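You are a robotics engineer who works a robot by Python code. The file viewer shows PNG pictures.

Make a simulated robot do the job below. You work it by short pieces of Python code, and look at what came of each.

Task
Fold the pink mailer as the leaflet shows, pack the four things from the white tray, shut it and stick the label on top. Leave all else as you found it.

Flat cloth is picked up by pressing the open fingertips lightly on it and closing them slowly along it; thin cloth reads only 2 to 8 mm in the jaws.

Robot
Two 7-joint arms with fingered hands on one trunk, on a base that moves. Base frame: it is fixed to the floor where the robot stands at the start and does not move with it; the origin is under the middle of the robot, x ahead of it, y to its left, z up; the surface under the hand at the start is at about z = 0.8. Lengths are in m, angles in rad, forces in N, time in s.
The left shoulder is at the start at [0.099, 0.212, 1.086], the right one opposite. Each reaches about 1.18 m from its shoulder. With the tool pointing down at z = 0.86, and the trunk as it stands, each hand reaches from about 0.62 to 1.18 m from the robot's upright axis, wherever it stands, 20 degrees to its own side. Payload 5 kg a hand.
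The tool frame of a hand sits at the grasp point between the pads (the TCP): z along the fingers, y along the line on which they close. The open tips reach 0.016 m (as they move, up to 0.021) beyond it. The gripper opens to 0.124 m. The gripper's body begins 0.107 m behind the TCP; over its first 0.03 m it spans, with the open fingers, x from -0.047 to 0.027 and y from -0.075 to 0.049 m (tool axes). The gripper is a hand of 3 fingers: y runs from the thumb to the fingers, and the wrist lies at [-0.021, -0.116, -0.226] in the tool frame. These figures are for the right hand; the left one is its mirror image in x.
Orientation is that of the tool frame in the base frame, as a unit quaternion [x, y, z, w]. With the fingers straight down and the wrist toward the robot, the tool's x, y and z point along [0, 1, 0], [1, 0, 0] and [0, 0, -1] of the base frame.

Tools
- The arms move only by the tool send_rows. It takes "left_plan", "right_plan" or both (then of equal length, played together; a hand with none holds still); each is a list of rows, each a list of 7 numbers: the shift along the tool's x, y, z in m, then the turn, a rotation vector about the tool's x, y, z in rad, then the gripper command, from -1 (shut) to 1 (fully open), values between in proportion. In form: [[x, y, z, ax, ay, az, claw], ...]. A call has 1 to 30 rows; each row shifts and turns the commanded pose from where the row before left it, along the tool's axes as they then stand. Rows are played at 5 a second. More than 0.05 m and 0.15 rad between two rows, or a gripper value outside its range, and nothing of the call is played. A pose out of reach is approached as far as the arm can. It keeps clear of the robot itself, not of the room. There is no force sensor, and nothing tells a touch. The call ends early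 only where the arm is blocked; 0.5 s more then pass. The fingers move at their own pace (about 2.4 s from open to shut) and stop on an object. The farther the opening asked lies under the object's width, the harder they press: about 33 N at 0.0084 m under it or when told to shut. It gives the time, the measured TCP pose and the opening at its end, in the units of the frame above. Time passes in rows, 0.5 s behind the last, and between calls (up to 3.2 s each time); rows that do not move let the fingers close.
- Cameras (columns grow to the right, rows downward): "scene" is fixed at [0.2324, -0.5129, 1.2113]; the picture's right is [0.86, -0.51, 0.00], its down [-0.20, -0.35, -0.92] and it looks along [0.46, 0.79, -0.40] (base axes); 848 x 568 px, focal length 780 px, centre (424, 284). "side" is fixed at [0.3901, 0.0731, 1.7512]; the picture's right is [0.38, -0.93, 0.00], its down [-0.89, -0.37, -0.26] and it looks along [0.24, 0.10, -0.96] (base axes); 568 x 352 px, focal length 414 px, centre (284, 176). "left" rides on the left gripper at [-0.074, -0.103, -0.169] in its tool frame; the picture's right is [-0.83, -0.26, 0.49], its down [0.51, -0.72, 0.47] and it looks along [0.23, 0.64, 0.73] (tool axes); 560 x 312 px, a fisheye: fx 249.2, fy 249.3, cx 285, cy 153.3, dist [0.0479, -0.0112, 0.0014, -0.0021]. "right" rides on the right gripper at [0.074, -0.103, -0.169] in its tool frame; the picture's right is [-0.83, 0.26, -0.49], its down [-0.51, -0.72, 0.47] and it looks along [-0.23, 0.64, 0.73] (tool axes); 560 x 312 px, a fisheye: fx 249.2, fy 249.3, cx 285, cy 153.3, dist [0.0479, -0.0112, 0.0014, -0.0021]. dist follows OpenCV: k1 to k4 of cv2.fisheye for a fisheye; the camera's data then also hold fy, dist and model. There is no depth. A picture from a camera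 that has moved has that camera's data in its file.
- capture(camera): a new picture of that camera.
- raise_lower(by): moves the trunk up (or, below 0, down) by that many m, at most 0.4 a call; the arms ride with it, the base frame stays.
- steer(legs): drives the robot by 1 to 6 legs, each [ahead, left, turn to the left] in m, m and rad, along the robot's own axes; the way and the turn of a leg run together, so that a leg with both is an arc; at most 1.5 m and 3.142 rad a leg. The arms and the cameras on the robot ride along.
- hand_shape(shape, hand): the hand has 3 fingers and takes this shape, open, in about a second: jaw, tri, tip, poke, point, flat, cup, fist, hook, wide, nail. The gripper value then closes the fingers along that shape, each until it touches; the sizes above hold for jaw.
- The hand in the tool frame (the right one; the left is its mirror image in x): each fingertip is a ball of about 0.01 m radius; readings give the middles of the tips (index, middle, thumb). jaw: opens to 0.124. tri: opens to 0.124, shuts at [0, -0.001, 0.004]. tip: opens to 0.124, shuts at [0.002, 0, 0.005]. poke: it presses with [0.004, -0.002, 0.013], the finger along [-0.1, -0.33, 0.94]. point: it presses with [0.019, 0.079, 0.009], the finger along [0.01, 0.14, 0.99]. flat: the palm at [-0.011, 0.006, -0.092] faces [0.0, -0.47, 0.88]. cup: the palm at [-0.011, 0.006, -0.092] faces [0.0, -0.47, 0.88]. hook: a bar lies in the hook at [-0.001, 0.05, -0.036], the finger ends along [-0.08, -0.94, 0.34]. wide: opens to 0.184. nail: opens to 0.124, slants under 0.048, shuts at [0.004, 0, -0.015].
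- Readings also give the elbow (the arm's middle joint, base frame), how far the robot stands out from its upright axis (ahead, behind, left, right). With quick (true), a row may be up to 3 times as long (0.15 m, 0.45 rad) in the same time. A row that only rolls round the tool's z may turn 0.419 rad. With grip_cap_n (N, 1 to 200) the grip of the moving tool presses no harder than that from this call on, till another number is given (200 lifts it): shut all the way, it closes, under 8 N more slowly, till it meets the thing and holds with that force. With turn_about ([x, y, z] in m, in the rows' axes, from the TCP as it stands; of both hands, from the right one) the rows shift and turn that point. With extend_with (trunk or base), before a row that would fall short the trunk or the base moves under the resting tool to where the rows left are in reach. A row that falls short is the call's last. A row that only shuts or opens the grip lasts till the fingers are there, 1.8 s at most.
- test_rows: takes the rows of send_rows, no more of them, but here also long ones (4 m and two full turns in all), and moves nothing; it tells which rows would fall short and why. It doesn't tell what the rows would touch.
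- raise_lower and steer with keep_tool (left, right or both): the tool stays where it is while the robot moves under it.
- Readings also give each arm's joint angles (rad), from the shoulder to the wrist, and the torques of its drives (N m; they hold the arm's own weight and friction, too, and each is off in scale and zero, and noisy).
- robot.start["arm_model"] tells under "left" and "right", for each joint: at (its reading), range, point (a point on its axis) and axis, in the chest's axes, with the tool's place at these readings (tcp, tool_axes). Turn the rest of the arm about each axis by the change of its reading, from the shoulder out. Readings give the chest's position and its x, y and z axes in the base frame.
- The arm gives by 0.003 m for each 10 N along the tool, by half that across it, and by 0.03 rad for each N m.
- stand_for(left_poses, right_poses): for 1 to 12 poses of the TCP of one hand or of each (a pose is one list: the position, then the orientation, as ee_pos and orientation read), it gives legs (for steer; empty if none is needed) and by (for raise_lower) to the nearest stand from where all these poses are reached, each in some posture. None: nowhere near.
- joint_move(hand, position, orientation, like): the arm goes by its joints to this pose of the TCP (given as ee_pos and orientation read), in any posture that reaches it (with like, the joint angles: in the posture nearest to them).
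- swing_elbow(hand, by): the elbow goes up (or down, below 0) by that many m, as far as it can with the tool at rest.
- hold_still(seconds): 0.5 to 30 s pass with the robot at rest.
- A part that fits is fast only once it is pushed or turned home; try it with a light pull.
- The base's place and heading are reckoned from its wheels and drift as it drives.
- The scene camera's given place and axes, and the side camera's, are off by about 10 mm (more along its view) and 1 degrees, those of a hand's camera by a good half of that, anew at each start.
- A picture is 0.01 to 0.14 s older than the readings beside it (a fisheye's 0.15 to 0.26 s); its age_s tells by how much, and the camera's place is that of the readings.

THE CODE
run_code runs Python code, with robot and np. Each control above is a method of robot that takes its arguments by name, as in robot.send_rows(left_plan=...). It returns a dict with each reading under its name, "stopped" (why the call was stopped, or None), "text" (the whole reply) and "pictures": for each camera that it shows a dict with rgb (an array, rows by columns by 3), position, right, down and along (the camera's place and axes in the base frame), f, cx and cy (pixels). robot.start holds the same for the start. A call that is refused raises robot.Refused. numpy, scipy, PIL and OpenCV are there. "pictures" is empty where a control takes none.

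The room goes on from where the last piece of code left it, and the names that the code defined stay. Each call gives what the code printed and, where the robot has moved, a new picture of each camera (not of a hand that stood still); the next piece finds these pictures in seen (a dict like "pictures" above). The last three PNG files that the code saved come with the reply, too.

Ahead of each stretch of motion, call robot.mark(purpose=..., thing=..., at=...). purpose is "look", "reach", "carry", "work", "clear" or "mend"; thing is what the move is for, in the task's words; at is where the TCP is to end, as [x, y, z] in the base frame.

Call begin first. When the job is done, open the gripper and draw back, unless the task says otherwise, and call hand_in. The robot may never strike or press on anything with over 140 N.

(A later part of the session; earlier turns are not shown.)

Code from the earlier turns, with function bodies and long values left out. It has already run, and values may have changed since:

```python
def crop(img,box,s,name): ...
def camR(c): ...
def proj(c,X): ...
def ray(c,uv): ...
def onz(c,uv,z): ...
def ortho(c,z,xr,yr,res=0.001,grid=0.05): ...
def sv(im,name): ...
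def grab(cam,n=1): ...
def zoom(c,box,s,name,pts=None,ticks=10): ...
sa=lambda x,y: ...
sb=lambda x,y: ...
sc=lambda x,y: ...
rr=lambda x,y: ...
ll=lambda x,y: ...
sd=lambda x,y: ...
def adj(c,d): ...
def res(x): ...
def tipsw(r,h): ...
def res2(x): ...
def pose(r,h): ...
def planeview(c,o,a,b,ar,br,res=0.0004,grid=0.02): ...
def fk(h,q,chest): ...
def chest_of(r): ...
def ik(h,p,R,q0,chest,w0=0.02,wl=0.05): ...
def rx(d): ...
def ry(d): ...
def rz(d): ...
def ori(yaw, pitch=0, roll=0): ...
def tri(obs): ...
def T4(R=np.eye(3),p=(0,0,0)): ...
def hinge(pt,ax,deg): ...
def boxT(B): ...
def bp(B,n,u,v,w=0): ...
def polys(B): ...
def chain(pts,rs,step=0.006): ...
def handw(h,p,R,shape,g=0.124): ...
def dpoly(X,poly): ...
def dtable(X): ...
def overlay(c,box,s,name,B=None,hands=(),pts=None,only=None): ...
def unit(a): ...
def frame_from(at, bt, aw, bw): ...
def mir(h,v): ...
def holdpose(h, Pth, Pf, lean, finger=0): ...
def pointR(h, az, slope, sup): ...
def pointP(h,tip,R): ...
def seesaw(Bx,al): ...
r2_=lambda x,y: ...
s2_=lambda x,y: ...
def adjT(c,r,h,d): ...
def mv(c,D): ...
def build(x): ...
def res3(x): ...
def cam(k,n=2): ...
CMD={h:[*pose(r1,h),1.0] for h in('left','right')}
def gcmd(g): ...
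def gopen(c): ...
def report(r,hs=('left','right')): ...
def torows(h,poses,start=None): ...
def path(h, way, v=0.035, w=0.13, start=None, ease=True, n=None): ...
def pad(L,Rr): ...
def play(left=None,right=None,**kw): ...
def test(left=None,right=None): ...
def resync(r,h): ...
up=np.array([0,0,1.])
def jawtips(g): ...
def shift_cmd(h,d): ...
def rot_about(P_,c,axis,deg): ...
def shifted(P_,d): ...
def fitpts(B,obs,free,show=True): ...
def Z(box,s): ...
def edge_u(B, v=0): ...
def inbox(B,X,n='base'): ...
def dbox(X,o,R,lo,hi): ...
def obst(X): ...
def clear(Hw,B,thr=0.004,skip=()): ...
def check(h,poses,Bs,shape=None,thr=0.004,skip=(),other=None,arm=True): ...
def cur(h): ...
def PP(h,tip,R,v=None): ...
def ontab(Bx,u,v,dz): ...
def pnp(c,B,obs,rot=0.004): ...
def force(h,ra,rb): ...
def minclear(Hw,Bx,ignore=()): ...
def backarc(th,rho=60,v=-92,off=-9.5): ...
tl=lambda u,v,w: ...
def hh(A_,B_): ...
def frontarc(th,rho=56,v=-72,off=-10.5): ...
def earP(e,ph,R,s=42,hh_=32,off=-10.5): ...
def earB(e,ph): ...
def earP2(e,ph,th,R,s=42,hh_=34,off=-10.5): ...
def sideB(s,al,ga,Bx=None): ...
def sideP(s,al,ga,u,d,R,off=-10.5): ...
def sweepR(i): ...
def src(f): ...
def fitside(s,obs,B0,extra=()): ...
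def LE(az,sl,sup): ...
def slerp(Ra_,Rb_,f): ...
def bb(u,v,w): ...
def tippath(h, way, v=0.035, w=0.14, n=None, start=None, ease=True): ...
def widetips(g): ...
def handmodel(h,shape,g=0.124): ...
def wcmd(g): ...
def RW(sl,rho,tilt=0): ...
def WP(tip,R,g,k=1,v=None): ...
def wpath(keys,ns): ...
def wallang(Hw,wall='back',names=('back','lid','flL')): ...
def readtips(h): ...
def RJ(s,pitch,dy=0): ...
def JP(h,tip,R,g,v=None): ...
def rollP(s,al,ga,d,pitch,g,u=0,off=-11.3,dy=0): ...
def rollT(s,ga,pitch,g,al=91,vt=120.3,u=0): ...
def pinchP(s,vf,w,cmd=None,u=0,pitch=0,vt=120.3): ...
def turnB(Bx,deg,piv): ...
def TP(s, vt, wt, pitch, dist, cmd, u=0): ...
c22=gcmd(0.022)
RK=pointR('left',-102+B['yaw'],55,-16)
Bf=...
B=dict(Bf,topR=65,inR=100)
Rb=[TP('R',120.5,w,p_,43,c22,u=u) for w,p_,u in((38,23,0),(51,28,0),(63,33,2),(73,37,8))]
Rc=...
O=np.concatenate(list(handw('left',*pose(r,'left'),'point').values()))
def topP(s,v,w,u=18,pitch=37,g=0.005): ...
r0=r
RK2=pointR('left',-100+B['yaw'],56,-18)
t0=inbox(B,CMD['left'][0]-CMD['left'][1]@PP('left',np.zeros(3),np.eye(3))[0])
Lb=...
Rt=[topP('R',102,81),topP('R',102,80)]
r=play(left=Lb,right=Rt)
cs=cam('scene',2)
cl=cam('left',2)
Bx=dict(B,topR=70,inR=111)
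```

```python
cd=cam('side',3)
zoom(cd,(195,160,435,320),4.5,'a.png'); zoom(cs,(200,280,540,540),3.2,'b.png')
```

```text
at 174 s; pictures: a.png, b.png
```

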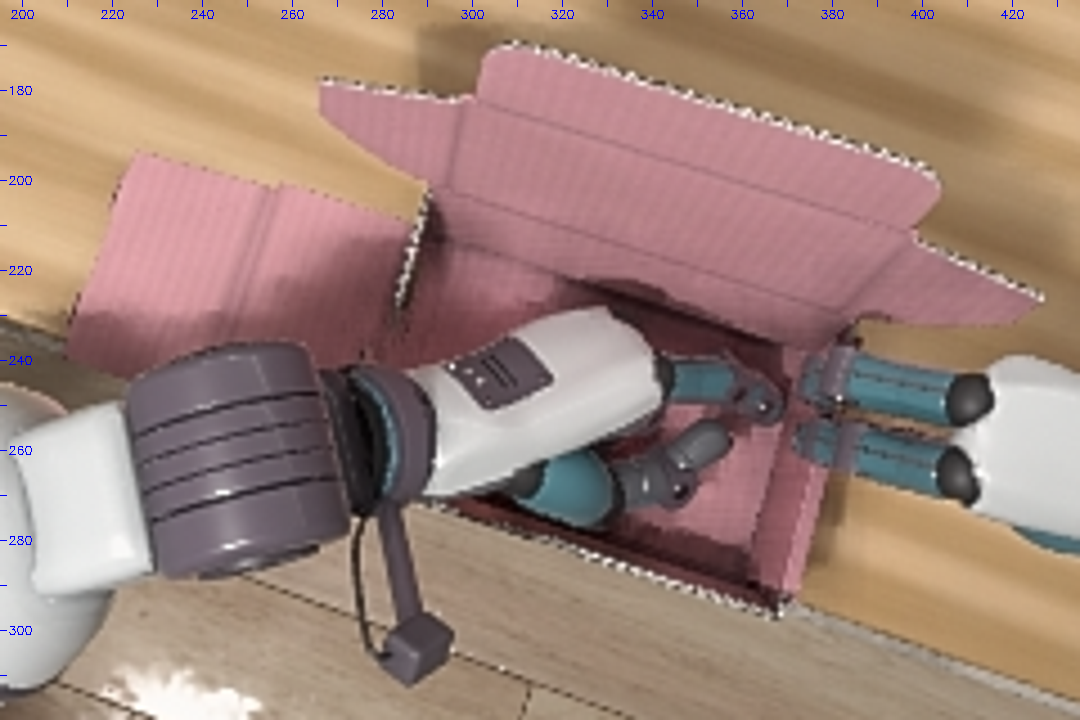

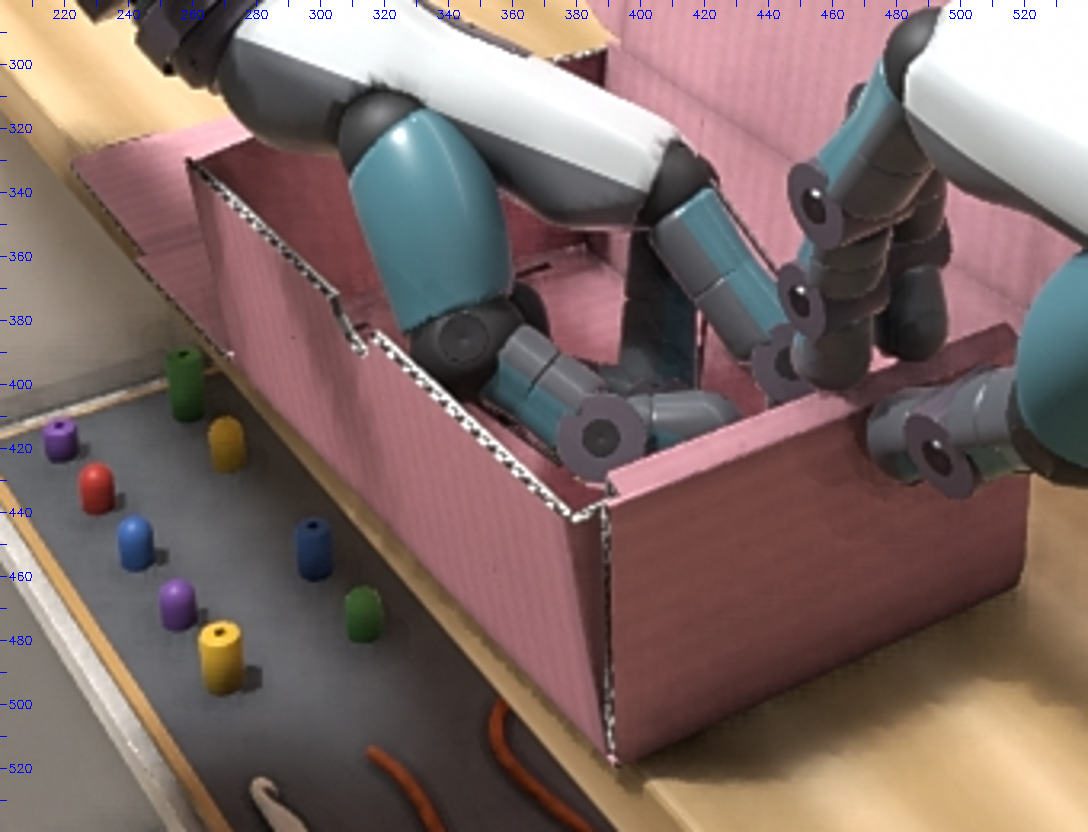

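```python
za=Z((195,160),4.5); zb=Z((200,280),3.2)
Bf=fitpts(B,[(cd,'inL',(-55.5,258.5),za(66,357)),(cd,'inL',(55.5,258.5),za(138,151)),(cd,'front',(-134.5,-105),za(779,615)),(cd,'flL',(224,160.5),za(319,80)),(cd,'flR',(224,-160.5),za(1045,298)),(cd,'outL',(63,182),za(281,184)),
 (cs,'outR',(-63,-108.5),zb(614,764)),(cs,'outR',(63,-108.5),zb(1020,582)),(cs,'front',(-134.5,-105),zb(575,520)),(cs,'front',(-134.5,105),zb(190,160)),(cs,'inL',(-55.5,258.5),zb(72,160)),(cs,'outL',(-63,182),zb(136,258)),(cs,'outR',(-63,-182),zb(606,503))],['x','y','yaw','front','back','outR'])
print(np.round(inbox(Bf,tipsw(r,'right')),1),np.round(inbox(Bf,tipsw(r,'left')),1))
Bold=B; B=dict(Bf,topR=70,inR=111)
tl=inbox(B,CMD['left'][0]-CMD['left'][1]@PP('left',np.zeros(3),np.eye(3))[0]); print(tl)
Rt=path('right',[topP('R',102,88.5,u=18,pitch=50)],n=3,ease=False); print(np.round(inbox(B,Rt[-1][0]+jawtips(0.005)@Rt[-1][1].T),1))
Lb=[tuple(CMD['left'])]*2+[PP('left',bb(tl[0]-2,v,12.5),RK2) for v in (tl[1]-4,tl[1]-7,-99,-100)]
check('right',Rt,B,thr=0.003)
```

```text
{'x': 0.4944, 'y': 0.0182, 'yaw': 4.2, 'front': 82.5, 'back': 82.5, 'outR': 91.0} res [0.5 0.2 1.  0.6 0.6 0.8 1.1 1.6 2.5 1.2 1.5 0.8 0. ]
[[   6.5  -99.2   82.8]
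 [  30.2  -98.3   82.7]
 [  14.  -119.9   68.6]] [[ 23.2 -85.3  10.8]
 [-21.9   9.   49.6]
 [ -4.4 -56.7  41.3]]
[ 27.0524 -91.1691  12.5   ]
[[   6.  -102.2   88.1]
 [  30.  -101.8   88.9]
 [  14.  -118.7   69.2]]
right 3 {'index/outR': (0.5, 0), 'index/topR': (-4.4, 0), 'index/inR': (-4.4, 0), 'middle/ebR': (2.1, 0), 'middle/outR': (1.7, 0), 'middle/topR': (-3.4, 0), 'middle/inR': (-3.4, 0), 'thumb/ebR': (2.2, 0), 'thumb/outR': (-0.6, 0), 'thumb/topR': (0.7, 2)}
   q range [ 1.46  0.58 -0.65  1.36  2.19 -1.33 -1.24] [ 1.53  0.61 -0.56  1.39  2.27 -1.33 -1.19]
at 174 s; pictures: none, as the robot has not moved
```

```python
Rt=[topP('R',98.5,85,pitch=41),topP('R',100,88,pitch=46),topP('R',102,88.5,pitch=50)]
Lb=[tuple(CMD['left'])]*2+[PP('left',bb(tl[0]-2,v,12.5),RK2) for v in (-94,-97,-99,-100)]
robot.mark(purpose='work',thing='right inner wall of the pink mailer (press it out against the ears)',at=Lb[-1][0].tolist())
r=play(left=Lb,right=Rt); print(force('right',r0,r),np.round(inbox(B,tipsw(r,'right')),1),np.round(inbox(B,tipsw(r,'left')),1))
cs=cam('scene',2); cl=cam('left',3); cd=cam('side',3); Bx=dict(B,topR=70,inR=111)
overlay(cl,(220,30,400,190),6,'b.png',B=Bx,only=('inR',))
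overlay(cs,(340,330,560,540),4.5,'a.png',B=Bx,only=('outR','topR','front'))
overlay(cd,(320,215,410,305),10,'c.png',B=Bx,only=('base',))
```

```text
left p [ 0.4646 -0.0308  0.8004] err mm [1.7 3.2 0.5] deg [-0.1 -0.1  1. ] w 0.1191 q [ 1.43  0.6  -0.81  1.9   1.06 -1.1   0.72] tq [34.41, -1.42, 17.49, 10.39, 0.58, 3.4, -0.09]
right p [ 0.5181 -0.0991  0.882 ] err mm [ 1.4 -4.8 -1.7] deg [-0.4 -0.1 -0.1] w 0.0063 q [ 1.47  0.6  -0.59  1.36  2.29 -1.32 -1.25] tq [56.6, 5.19, 11.98, 14.39, 1.38, 0.52, 0.23]
t 175.6 stopped None chest [-0.1938, 0.0003, 1.0975]
[  2.6 -13.5   0.6] [[   6.2 -108.9   86.3]
 [  31.1 -108.5   85.9]
 [  16.  -126.5   66.4]] [[ 28.6 -95.2  13.6]
 [-21.4   1.3  49.4]
 [ -3.6 -64.3  40.7]]
at 176 s; pictures: scene, right, left, side, b.png, a.png, c.png
```

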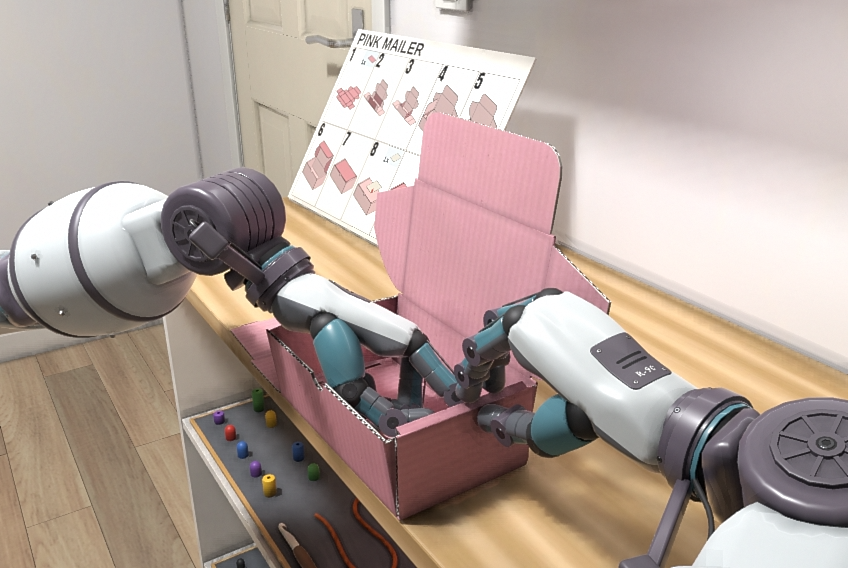

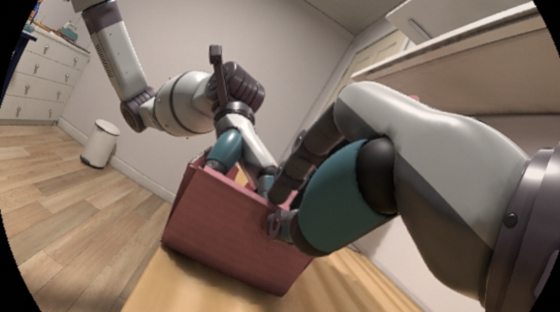

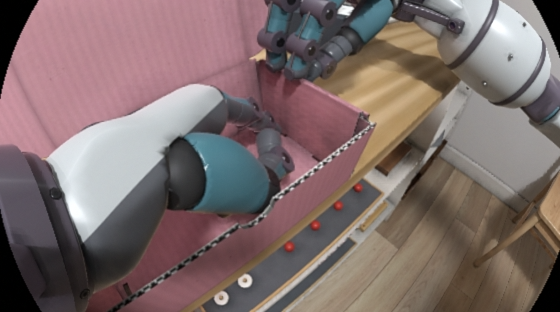

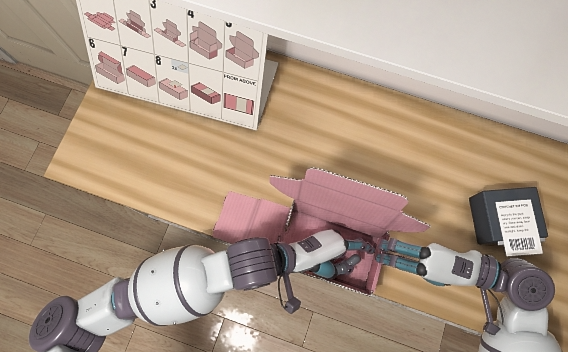

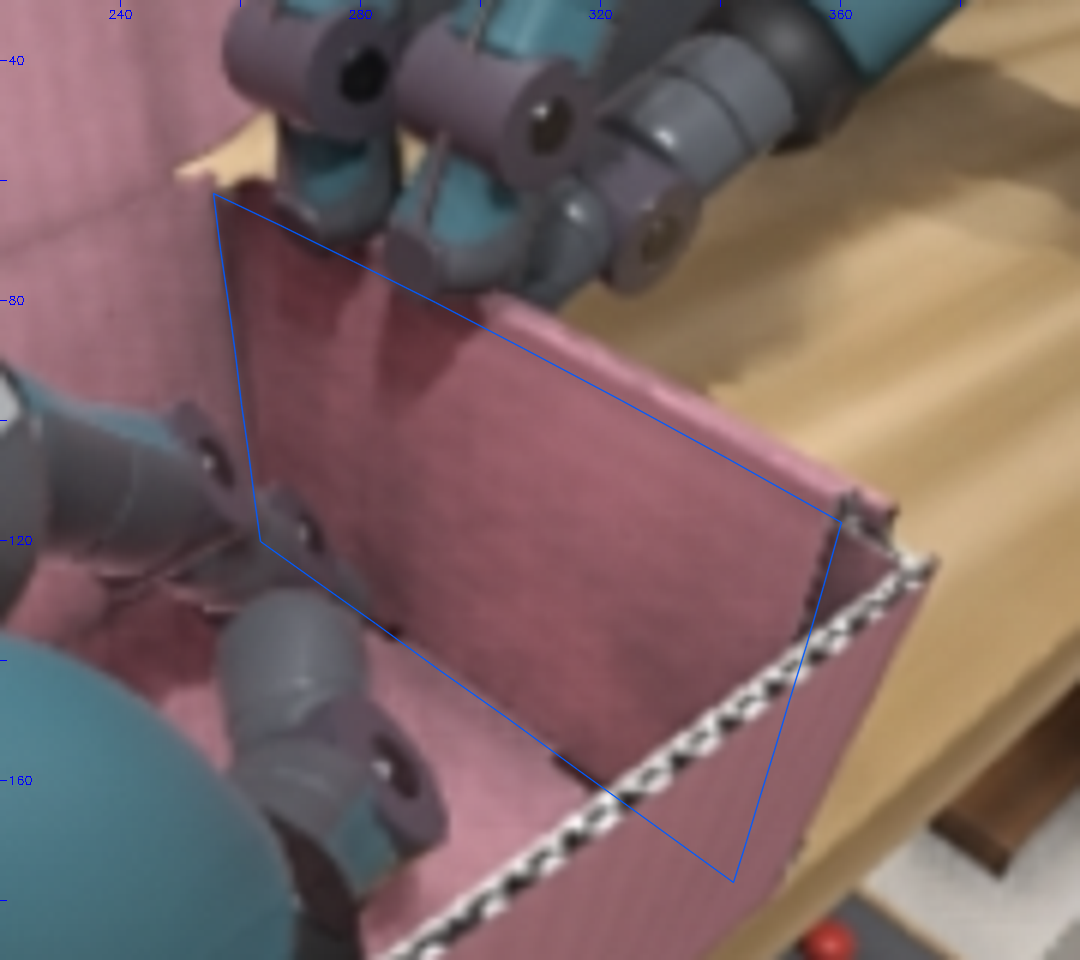

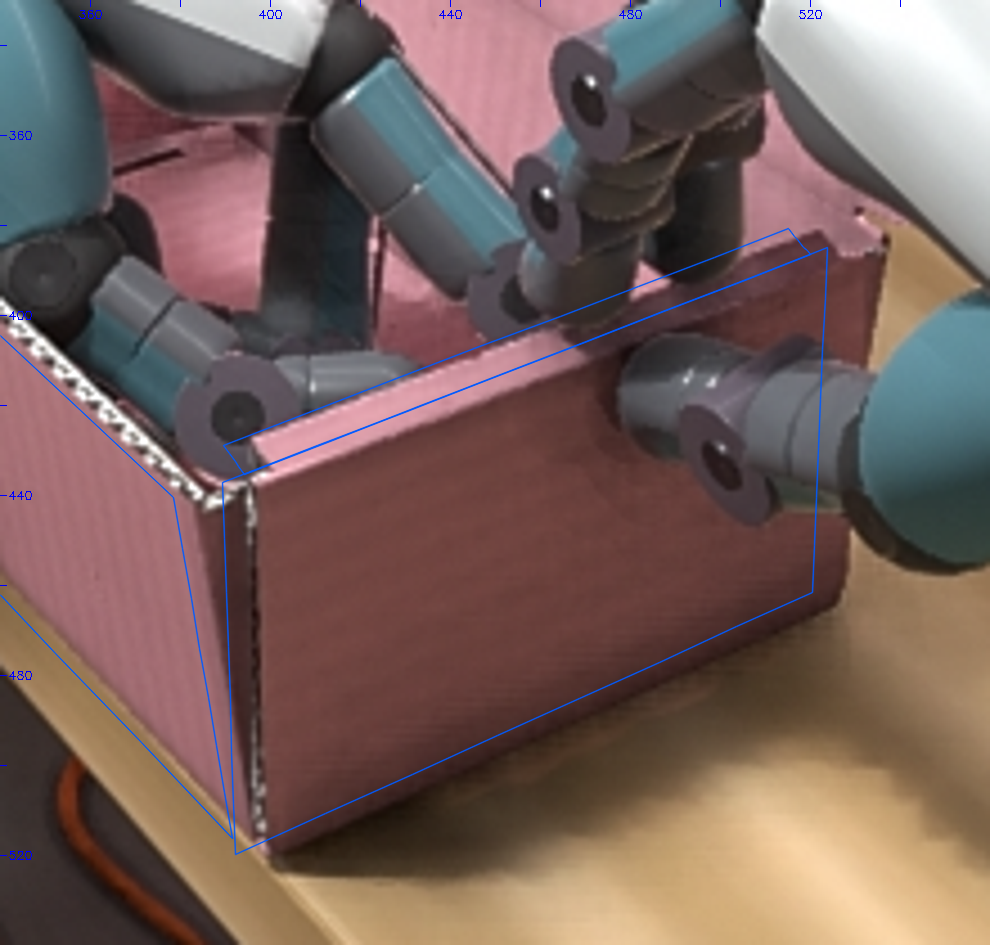

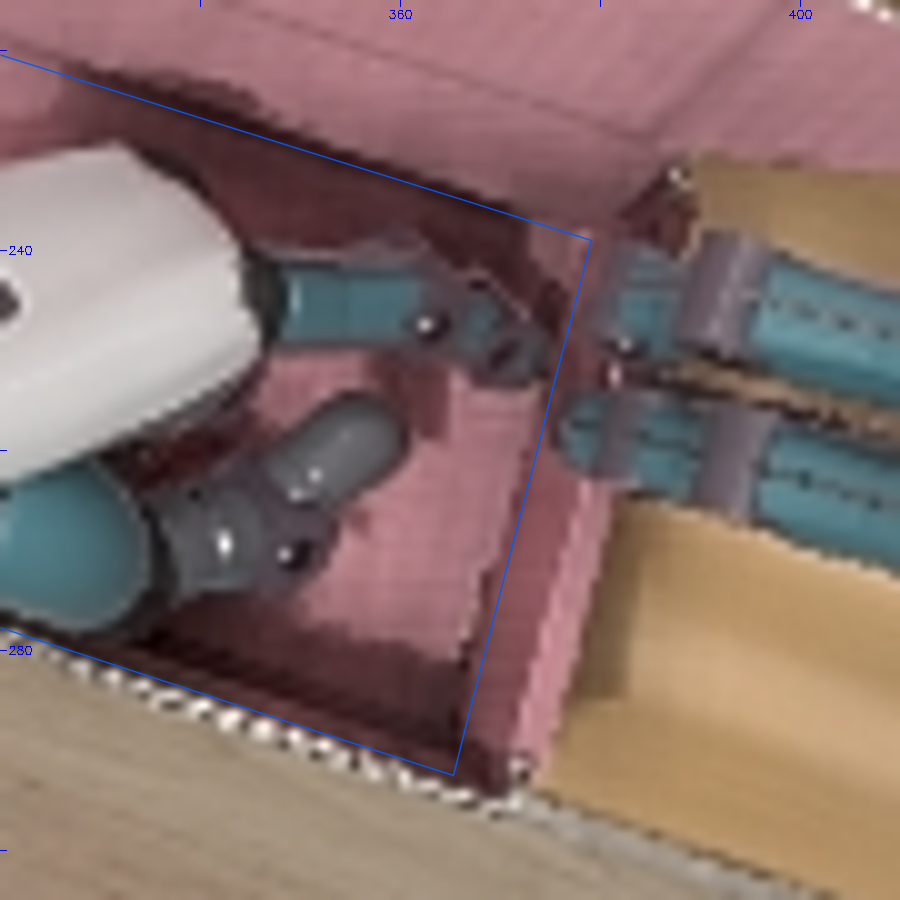

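```python
za=Z((340,330),4.5); zl=Z((220,30),6)
zoom(cd,(195,160,435,320),4.5,'a.png')
Bf=fitpts(B,[(cs,'outR',(-63,-108.5),za(266,853)),(cs,'outR',(63,-108.5),za(842,600)),(cs,'front',(-134.5,-105),za(210,503)),(cs,'outR',(-63,-182),za(250,481)),(cs,'base',(32.3,102),za(148,162))],['x','y','yaw','front','outR'])
print(np.round(inbox(Bf,tipsw(r,'right')),1),np.round(inbox(Bf,tipsw(r,'left')),1))
cl=cam('left',6)
im=overlay(cl,(270,115,340,175),15,None,B=dict(Bf,topR=72,inR=107),only=('inR',),pts=np.array([bp(Bf,'base',u,v,0.85) for u in(-44,-21,21,44) for v in(-99.5,-104.5)])); sv(im,'b.png')
```

```text
{'x': 0.5014, 'y': 0.014, 'yaw': 2.8, 'front': 82.8, 'outR': 91.7} res [0.5 1.8 1.9 0.3 1.3]
[[   2.1 -104.3   86.3]
 [  26.9 -103.2   85.9]
 [  12.4 -121.6   66.4]] [[ 24.1 -90.   13.6]
 [-28.3   5.2  49.4]
 [ -8.9 -59.9  40.7]]
at 176 s; pictures: a.png, b.png
```

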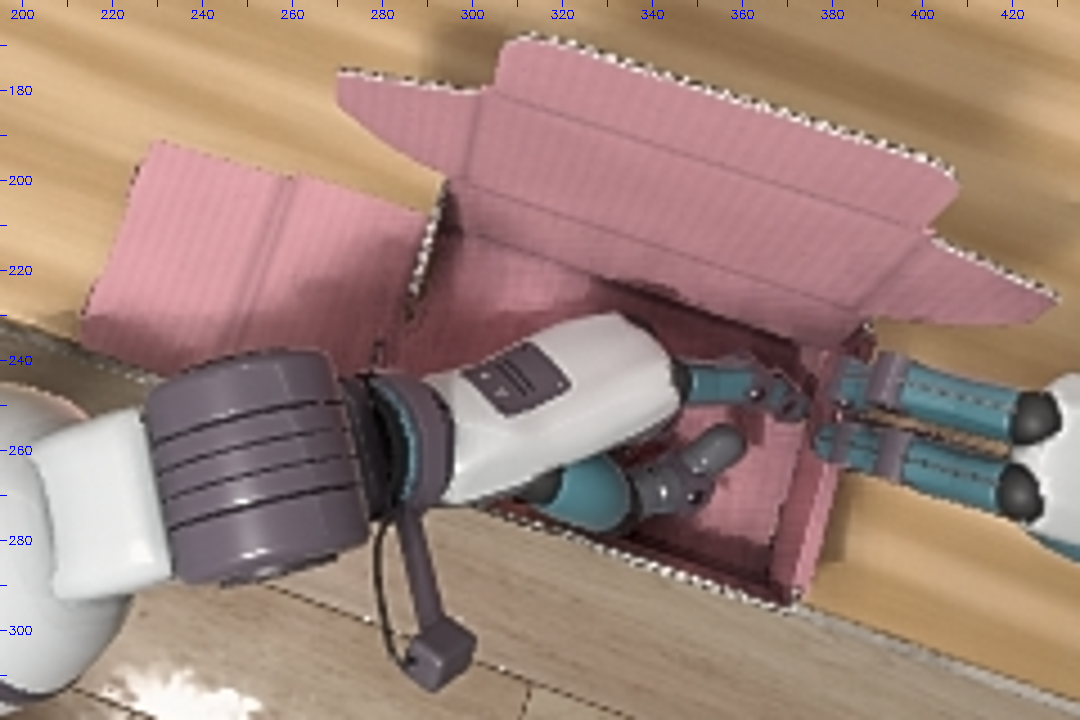

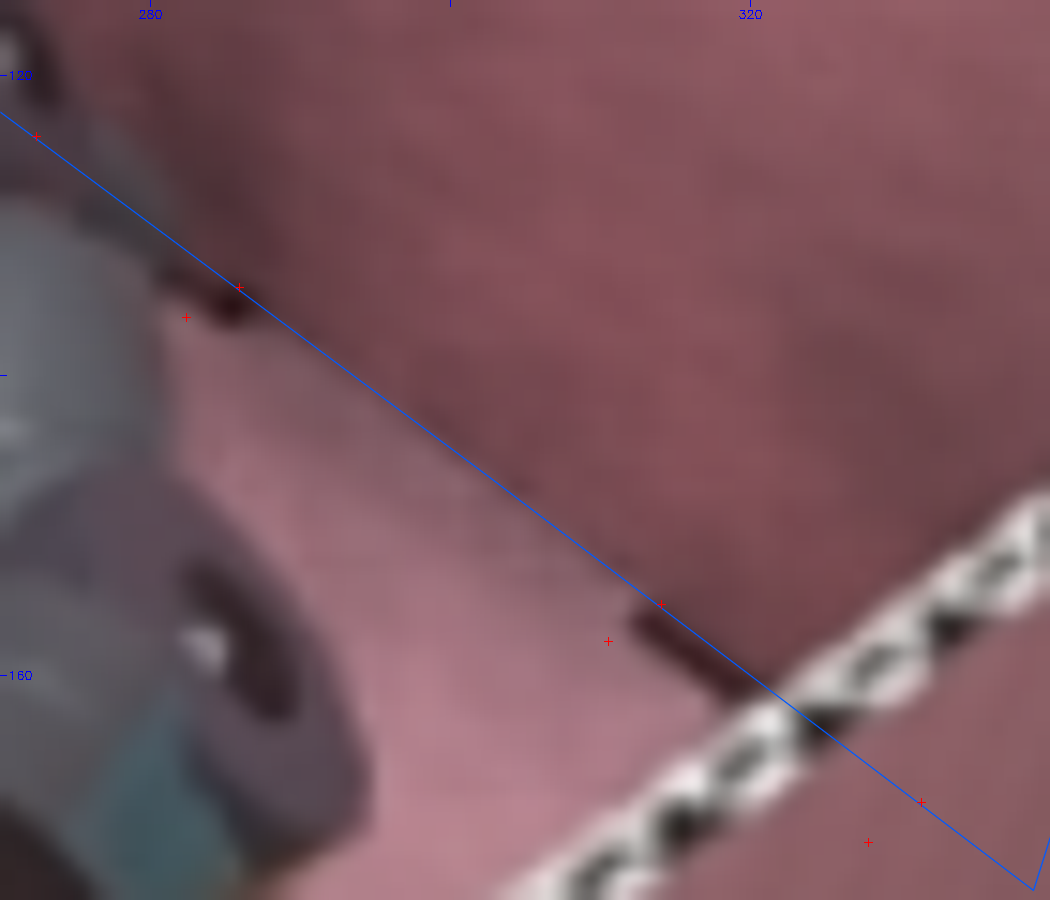

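```python
p_,R_,g_=CMD['right']
Rt=[(p_-up*d,R_,g_) for d in(0.004,0.008,0.012,0.016,0.018)]
robot.mark(purpose='work',thing='top of the right side wall of the pink mailer (press the tabs into their slots)',at=Rt[-1][0].tolist())
r1=r; B=dict(Bf,topR=80,inR=100)
r=play(right=Rt); print(force('right',r1,r),np.round(inbox(B,tipsw(r,'right')),1),np.round(inbox(B,tipsw(r,'left')),1))
cs=cam('scene',2); cl=cam('left',4); cd=cam('side',3)
overlay(cl,(220,30,400,190),6,'b.png',B=B,only=('inR',))
overlay(cs,(340,330,560,540),4.5,'a.png',B=B,only=('outR','topR','front'))
```

```text
right p [ 0.5189 -0.0993  0.875 ] err mm [ 2.2 -5.   9.3] deg [-0.  -0.5 -0.2] w 0.0089 q [ 1.46  0.59 -0.58  1.35  2.29 -1.33 -1.27] tq [36.84, 5.75, 1.11, 9.13, -1.94, -0.36, -0.21]
t 177.3 stopped None chest [-0.1938, -0.0003, 1.0974]
[ 0.5 -4.3 16.3] [[   3.1 -100.3   82.3]
 [  28.2  -99.9   80.9]
 [  14.1 -119.7   64.8]] [[ 22.6 -90.8  10.7]
 [-29.9   3.9  47.7]
 [-10.2 -61.   38.5]]
at 177 s; pictures: scene, right, side, b.png, a.png
```

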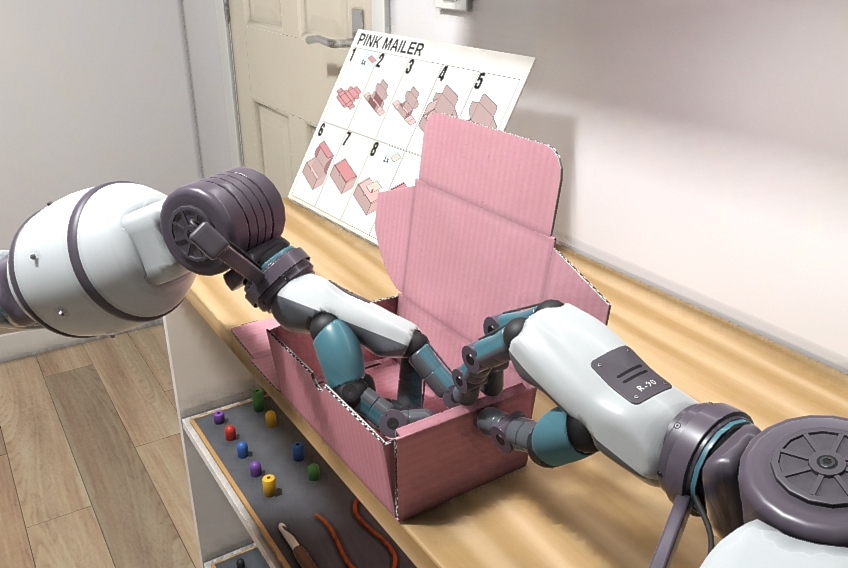

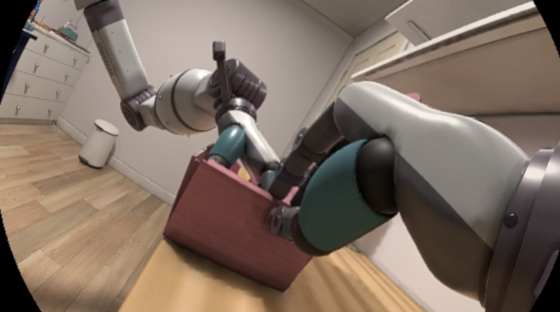

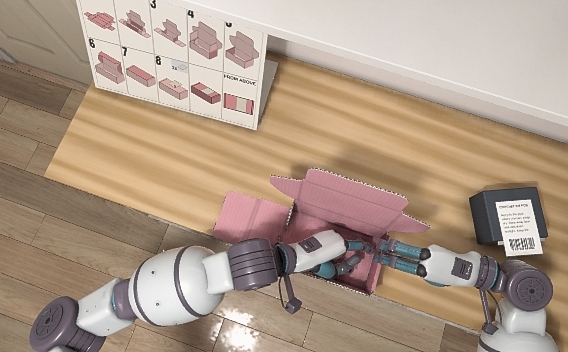

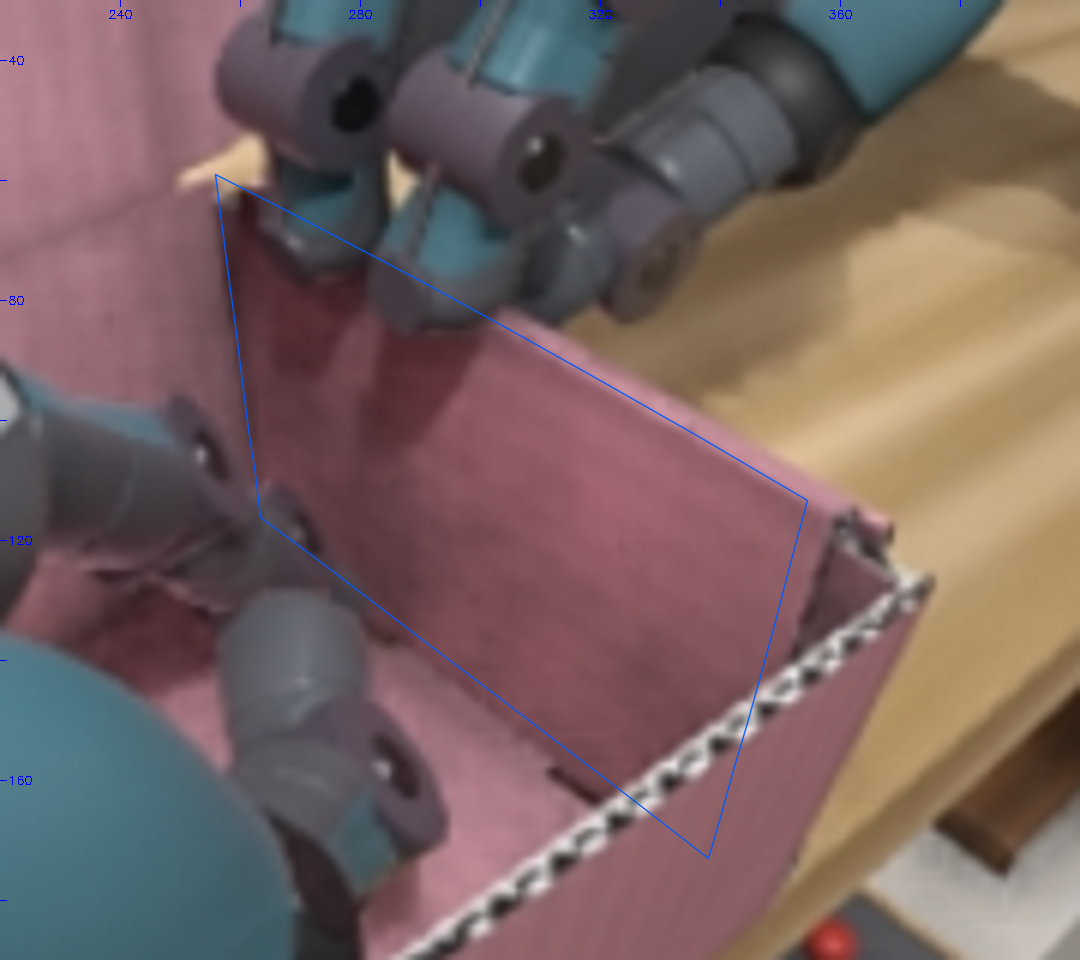

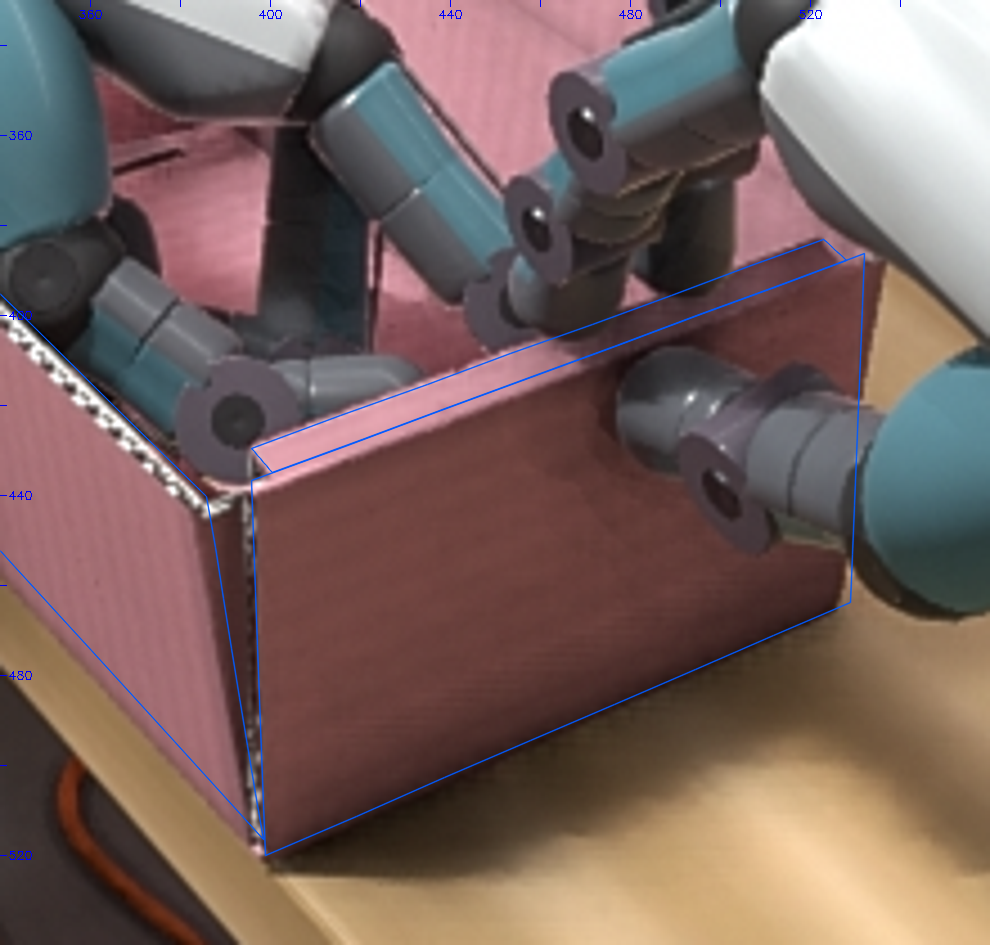

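```python
p_,R_,g_=CMD['right']; vv=rz(B['yaw'])@np.array([0,1,0.])
r=play(right=[(p_-up*0.003-vv*0.002,R_,g_),(p_-up*0.006-vv*0.003,R_,g_)]); print(force('right',r1,r),np.round(inbox(B,tipsw(r,'right')),1))
pl,Rl,_=CMD['left']
r=play(left=[(pl+vv*d+up*0.002,Rl,1.0) for d in(0.007,0.016,0.024)]); print(np.round(inbox(B,tipsw(r,'right')),1),np.round(inbox(B,tipsw(r,'left')),1))
cl=cam('left',4); cs=cam('scene',2)
overlay(cl,(220,30,400,190),6,'b.png',B=B,only=('inR',))
overlay(cs,(340,330,560,540),4.5,'a.png',B=B,only=('outR','topR','front'))
```

```text
right p [ 0.5182 -0.0997  0.8721] err mm [ 1.4 -2.4 12.4] deg [ 0.2 -0.5 -0.2] w 0.0085 q [ 1.45  0.59 -0.57  1.35  2.29 -1.33 -1.28] tq [32.91, 9.34, 0.73, 7.25, -2.47, -0.65, -0.25]
t 178.2 stopped None chest [-0.1939, 0.0001, 1.0974]
[ 0.5 -0.3 18. ] [[   1.4  -97.6   80.4]
 [  27.3  -96.7   80.4]
 [  12.3 -118.5   65.1]]
left p [ 0.4625 -0.0093  0.8012] err mm [ 0.8  0.8 -0.7] deg [-0.1 -0.3  0.1] w 0.1192 q [ 1.42  0.64 -0.79  1.9   1.11 -1.09  0.67] tq [32.84, 6.94, 19.88, 8.8, 0.13, 1.96, -0.13]
t 180.0 stopped None chest [-0.194, -0.0005, 1.0974]
[[   1.3  -99.6   79.3]
 [  26.9  -98.3   78.6]
 [  11.9 -119.1   62.9]] [[ 21.2 -69.9  13.6]
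 [-28.7  26.6  50.3]
 [-10.3 -38.8  41.5]]
at 180 s; pictures: scene, right, left, side, b.png, a.png
```

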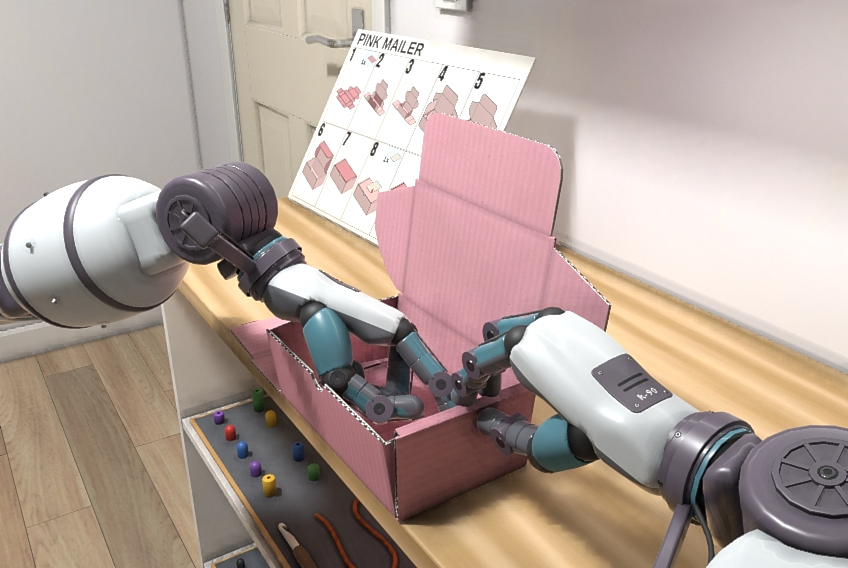

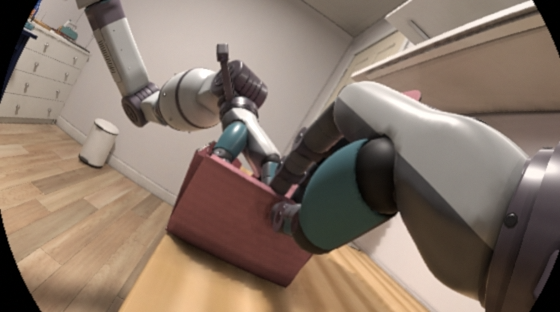

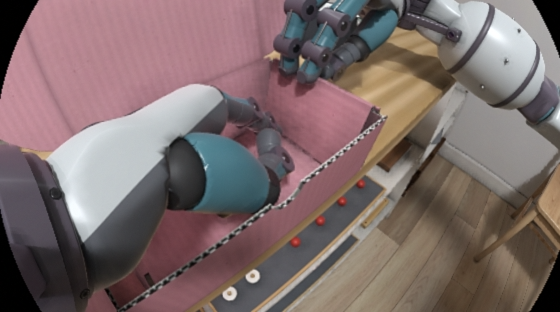

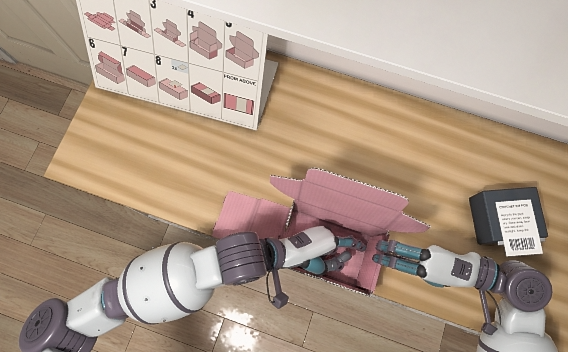

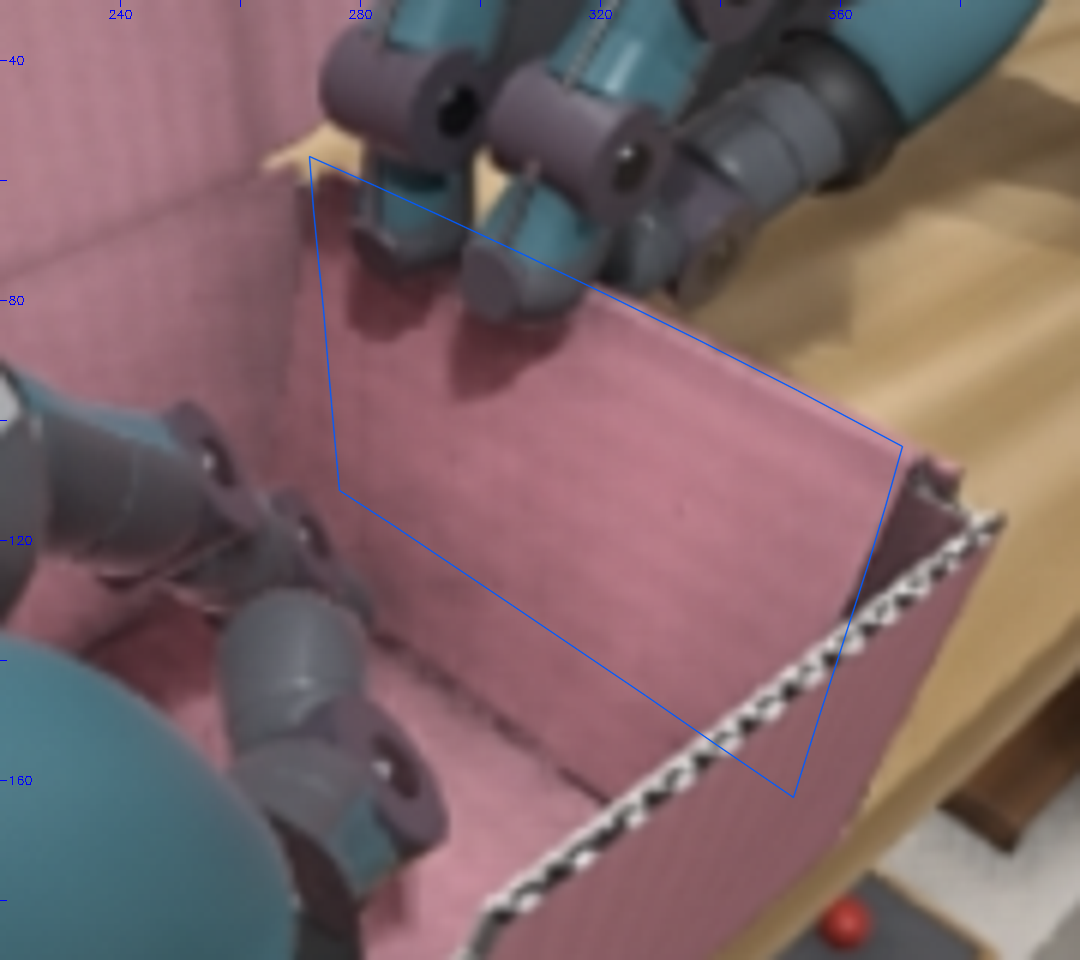

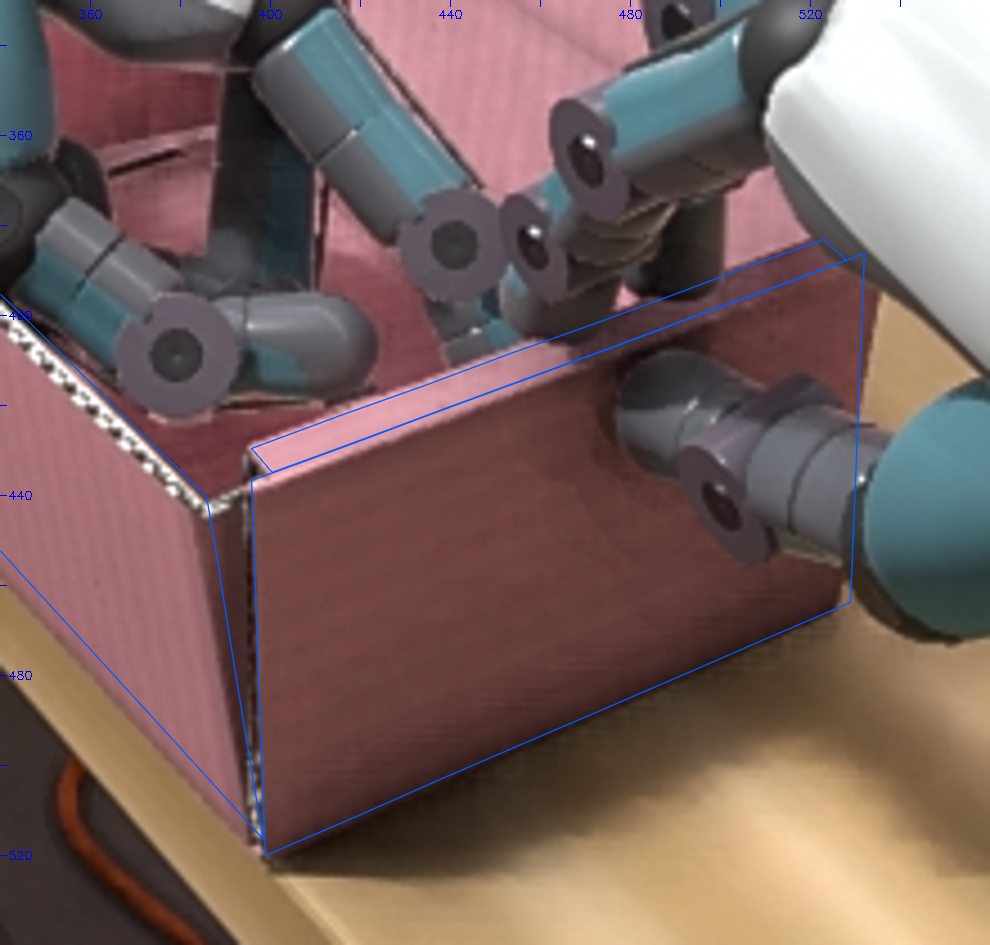

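```python
tl=inbox(B,CMD['left'][0]-CMD['left'][1]@PP('left',np.zeros(3),np.eye(3))[0]); print(tl)
p_,R_,g_=CMD['right']
Rt=[(p_+up*d+vv*e,R_,g_) for d,e in((0.008,0.0),(0.015,0.001),(0.018,0.003),(0.018,0.005),(0.018,0.006),(0.018,0.007))]
Lb=[PP('left',bb(u,v,w),RK2) for u,v,w in((21,-74,13.5),(20,-82,13),(19,-90,12.5),(18,-97,12.5),(18,-102,12.5),(18,-105,12.5))]
robot.mark(purpose='work',thing='right inner wall of the pink mailer (press it out against the ears)',at=Lb[-1][0].tolist())
r1=r
r=play(left=Lb,right=Rt); print(force('left',r1,r),np.round(inbox(B,tipsw(r,'right')),1),np.round(inbox(B,tipsw(r,'left')),1))
cl=cam('left',5); cs=cam('scene',2); cd=cam('side',4)
zoom(cl,(250,90,380,190),8,'b.png')
overlay(cs,(340,330,560,540),4.5,'a.png',B=B,only=('outR','topR','front'))
overlay(cd,(320,215,410,305),10,'c.png',B=B,only=('base',))
```

```text
[ 20.7205 -70.8629  14.5   ]
left p [ 0.4655 -0.0382  0.8006] err mm [4.8 6.1 0.7] deg [-0.5 -0.9  2.4] w 0.1192 q [ 1.43  0.59 -0.81  1.91  1.02 -1.09  0.76] tq [30.99, -9.18, 11.76, 11.87, 1.47, 4.14, -0.2]
right p [ 0.5186 -0.0985  0.8792] err mm [ 2.1 -8.2  1.5] deg [-0.7  0.  -0.3] w 0.0076 q [ 1.47  0.6  -0.59  1.36  2.28 -1.32 -1.26] tq [53.61, 0.31, 7.96, 15.78, 1.27, 0.78, -0.01]
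t 181.7 stopped None chest [-0.193, 0.0005, 1.0978]
[-8.9 25.3  7.6] [[   3.6 -101.5   84.1]
 [  27.2 -101.9   82.7]
 [  12.9 -120.    65.2]] [[ 23.2 -90.1  10.2]
 [-29.6  -1.6  49.4]
 [ -8.5 -66.3  41.4]]
at 182 s; pictures: scene, right, left, side, b.png, a.png, c.png
```

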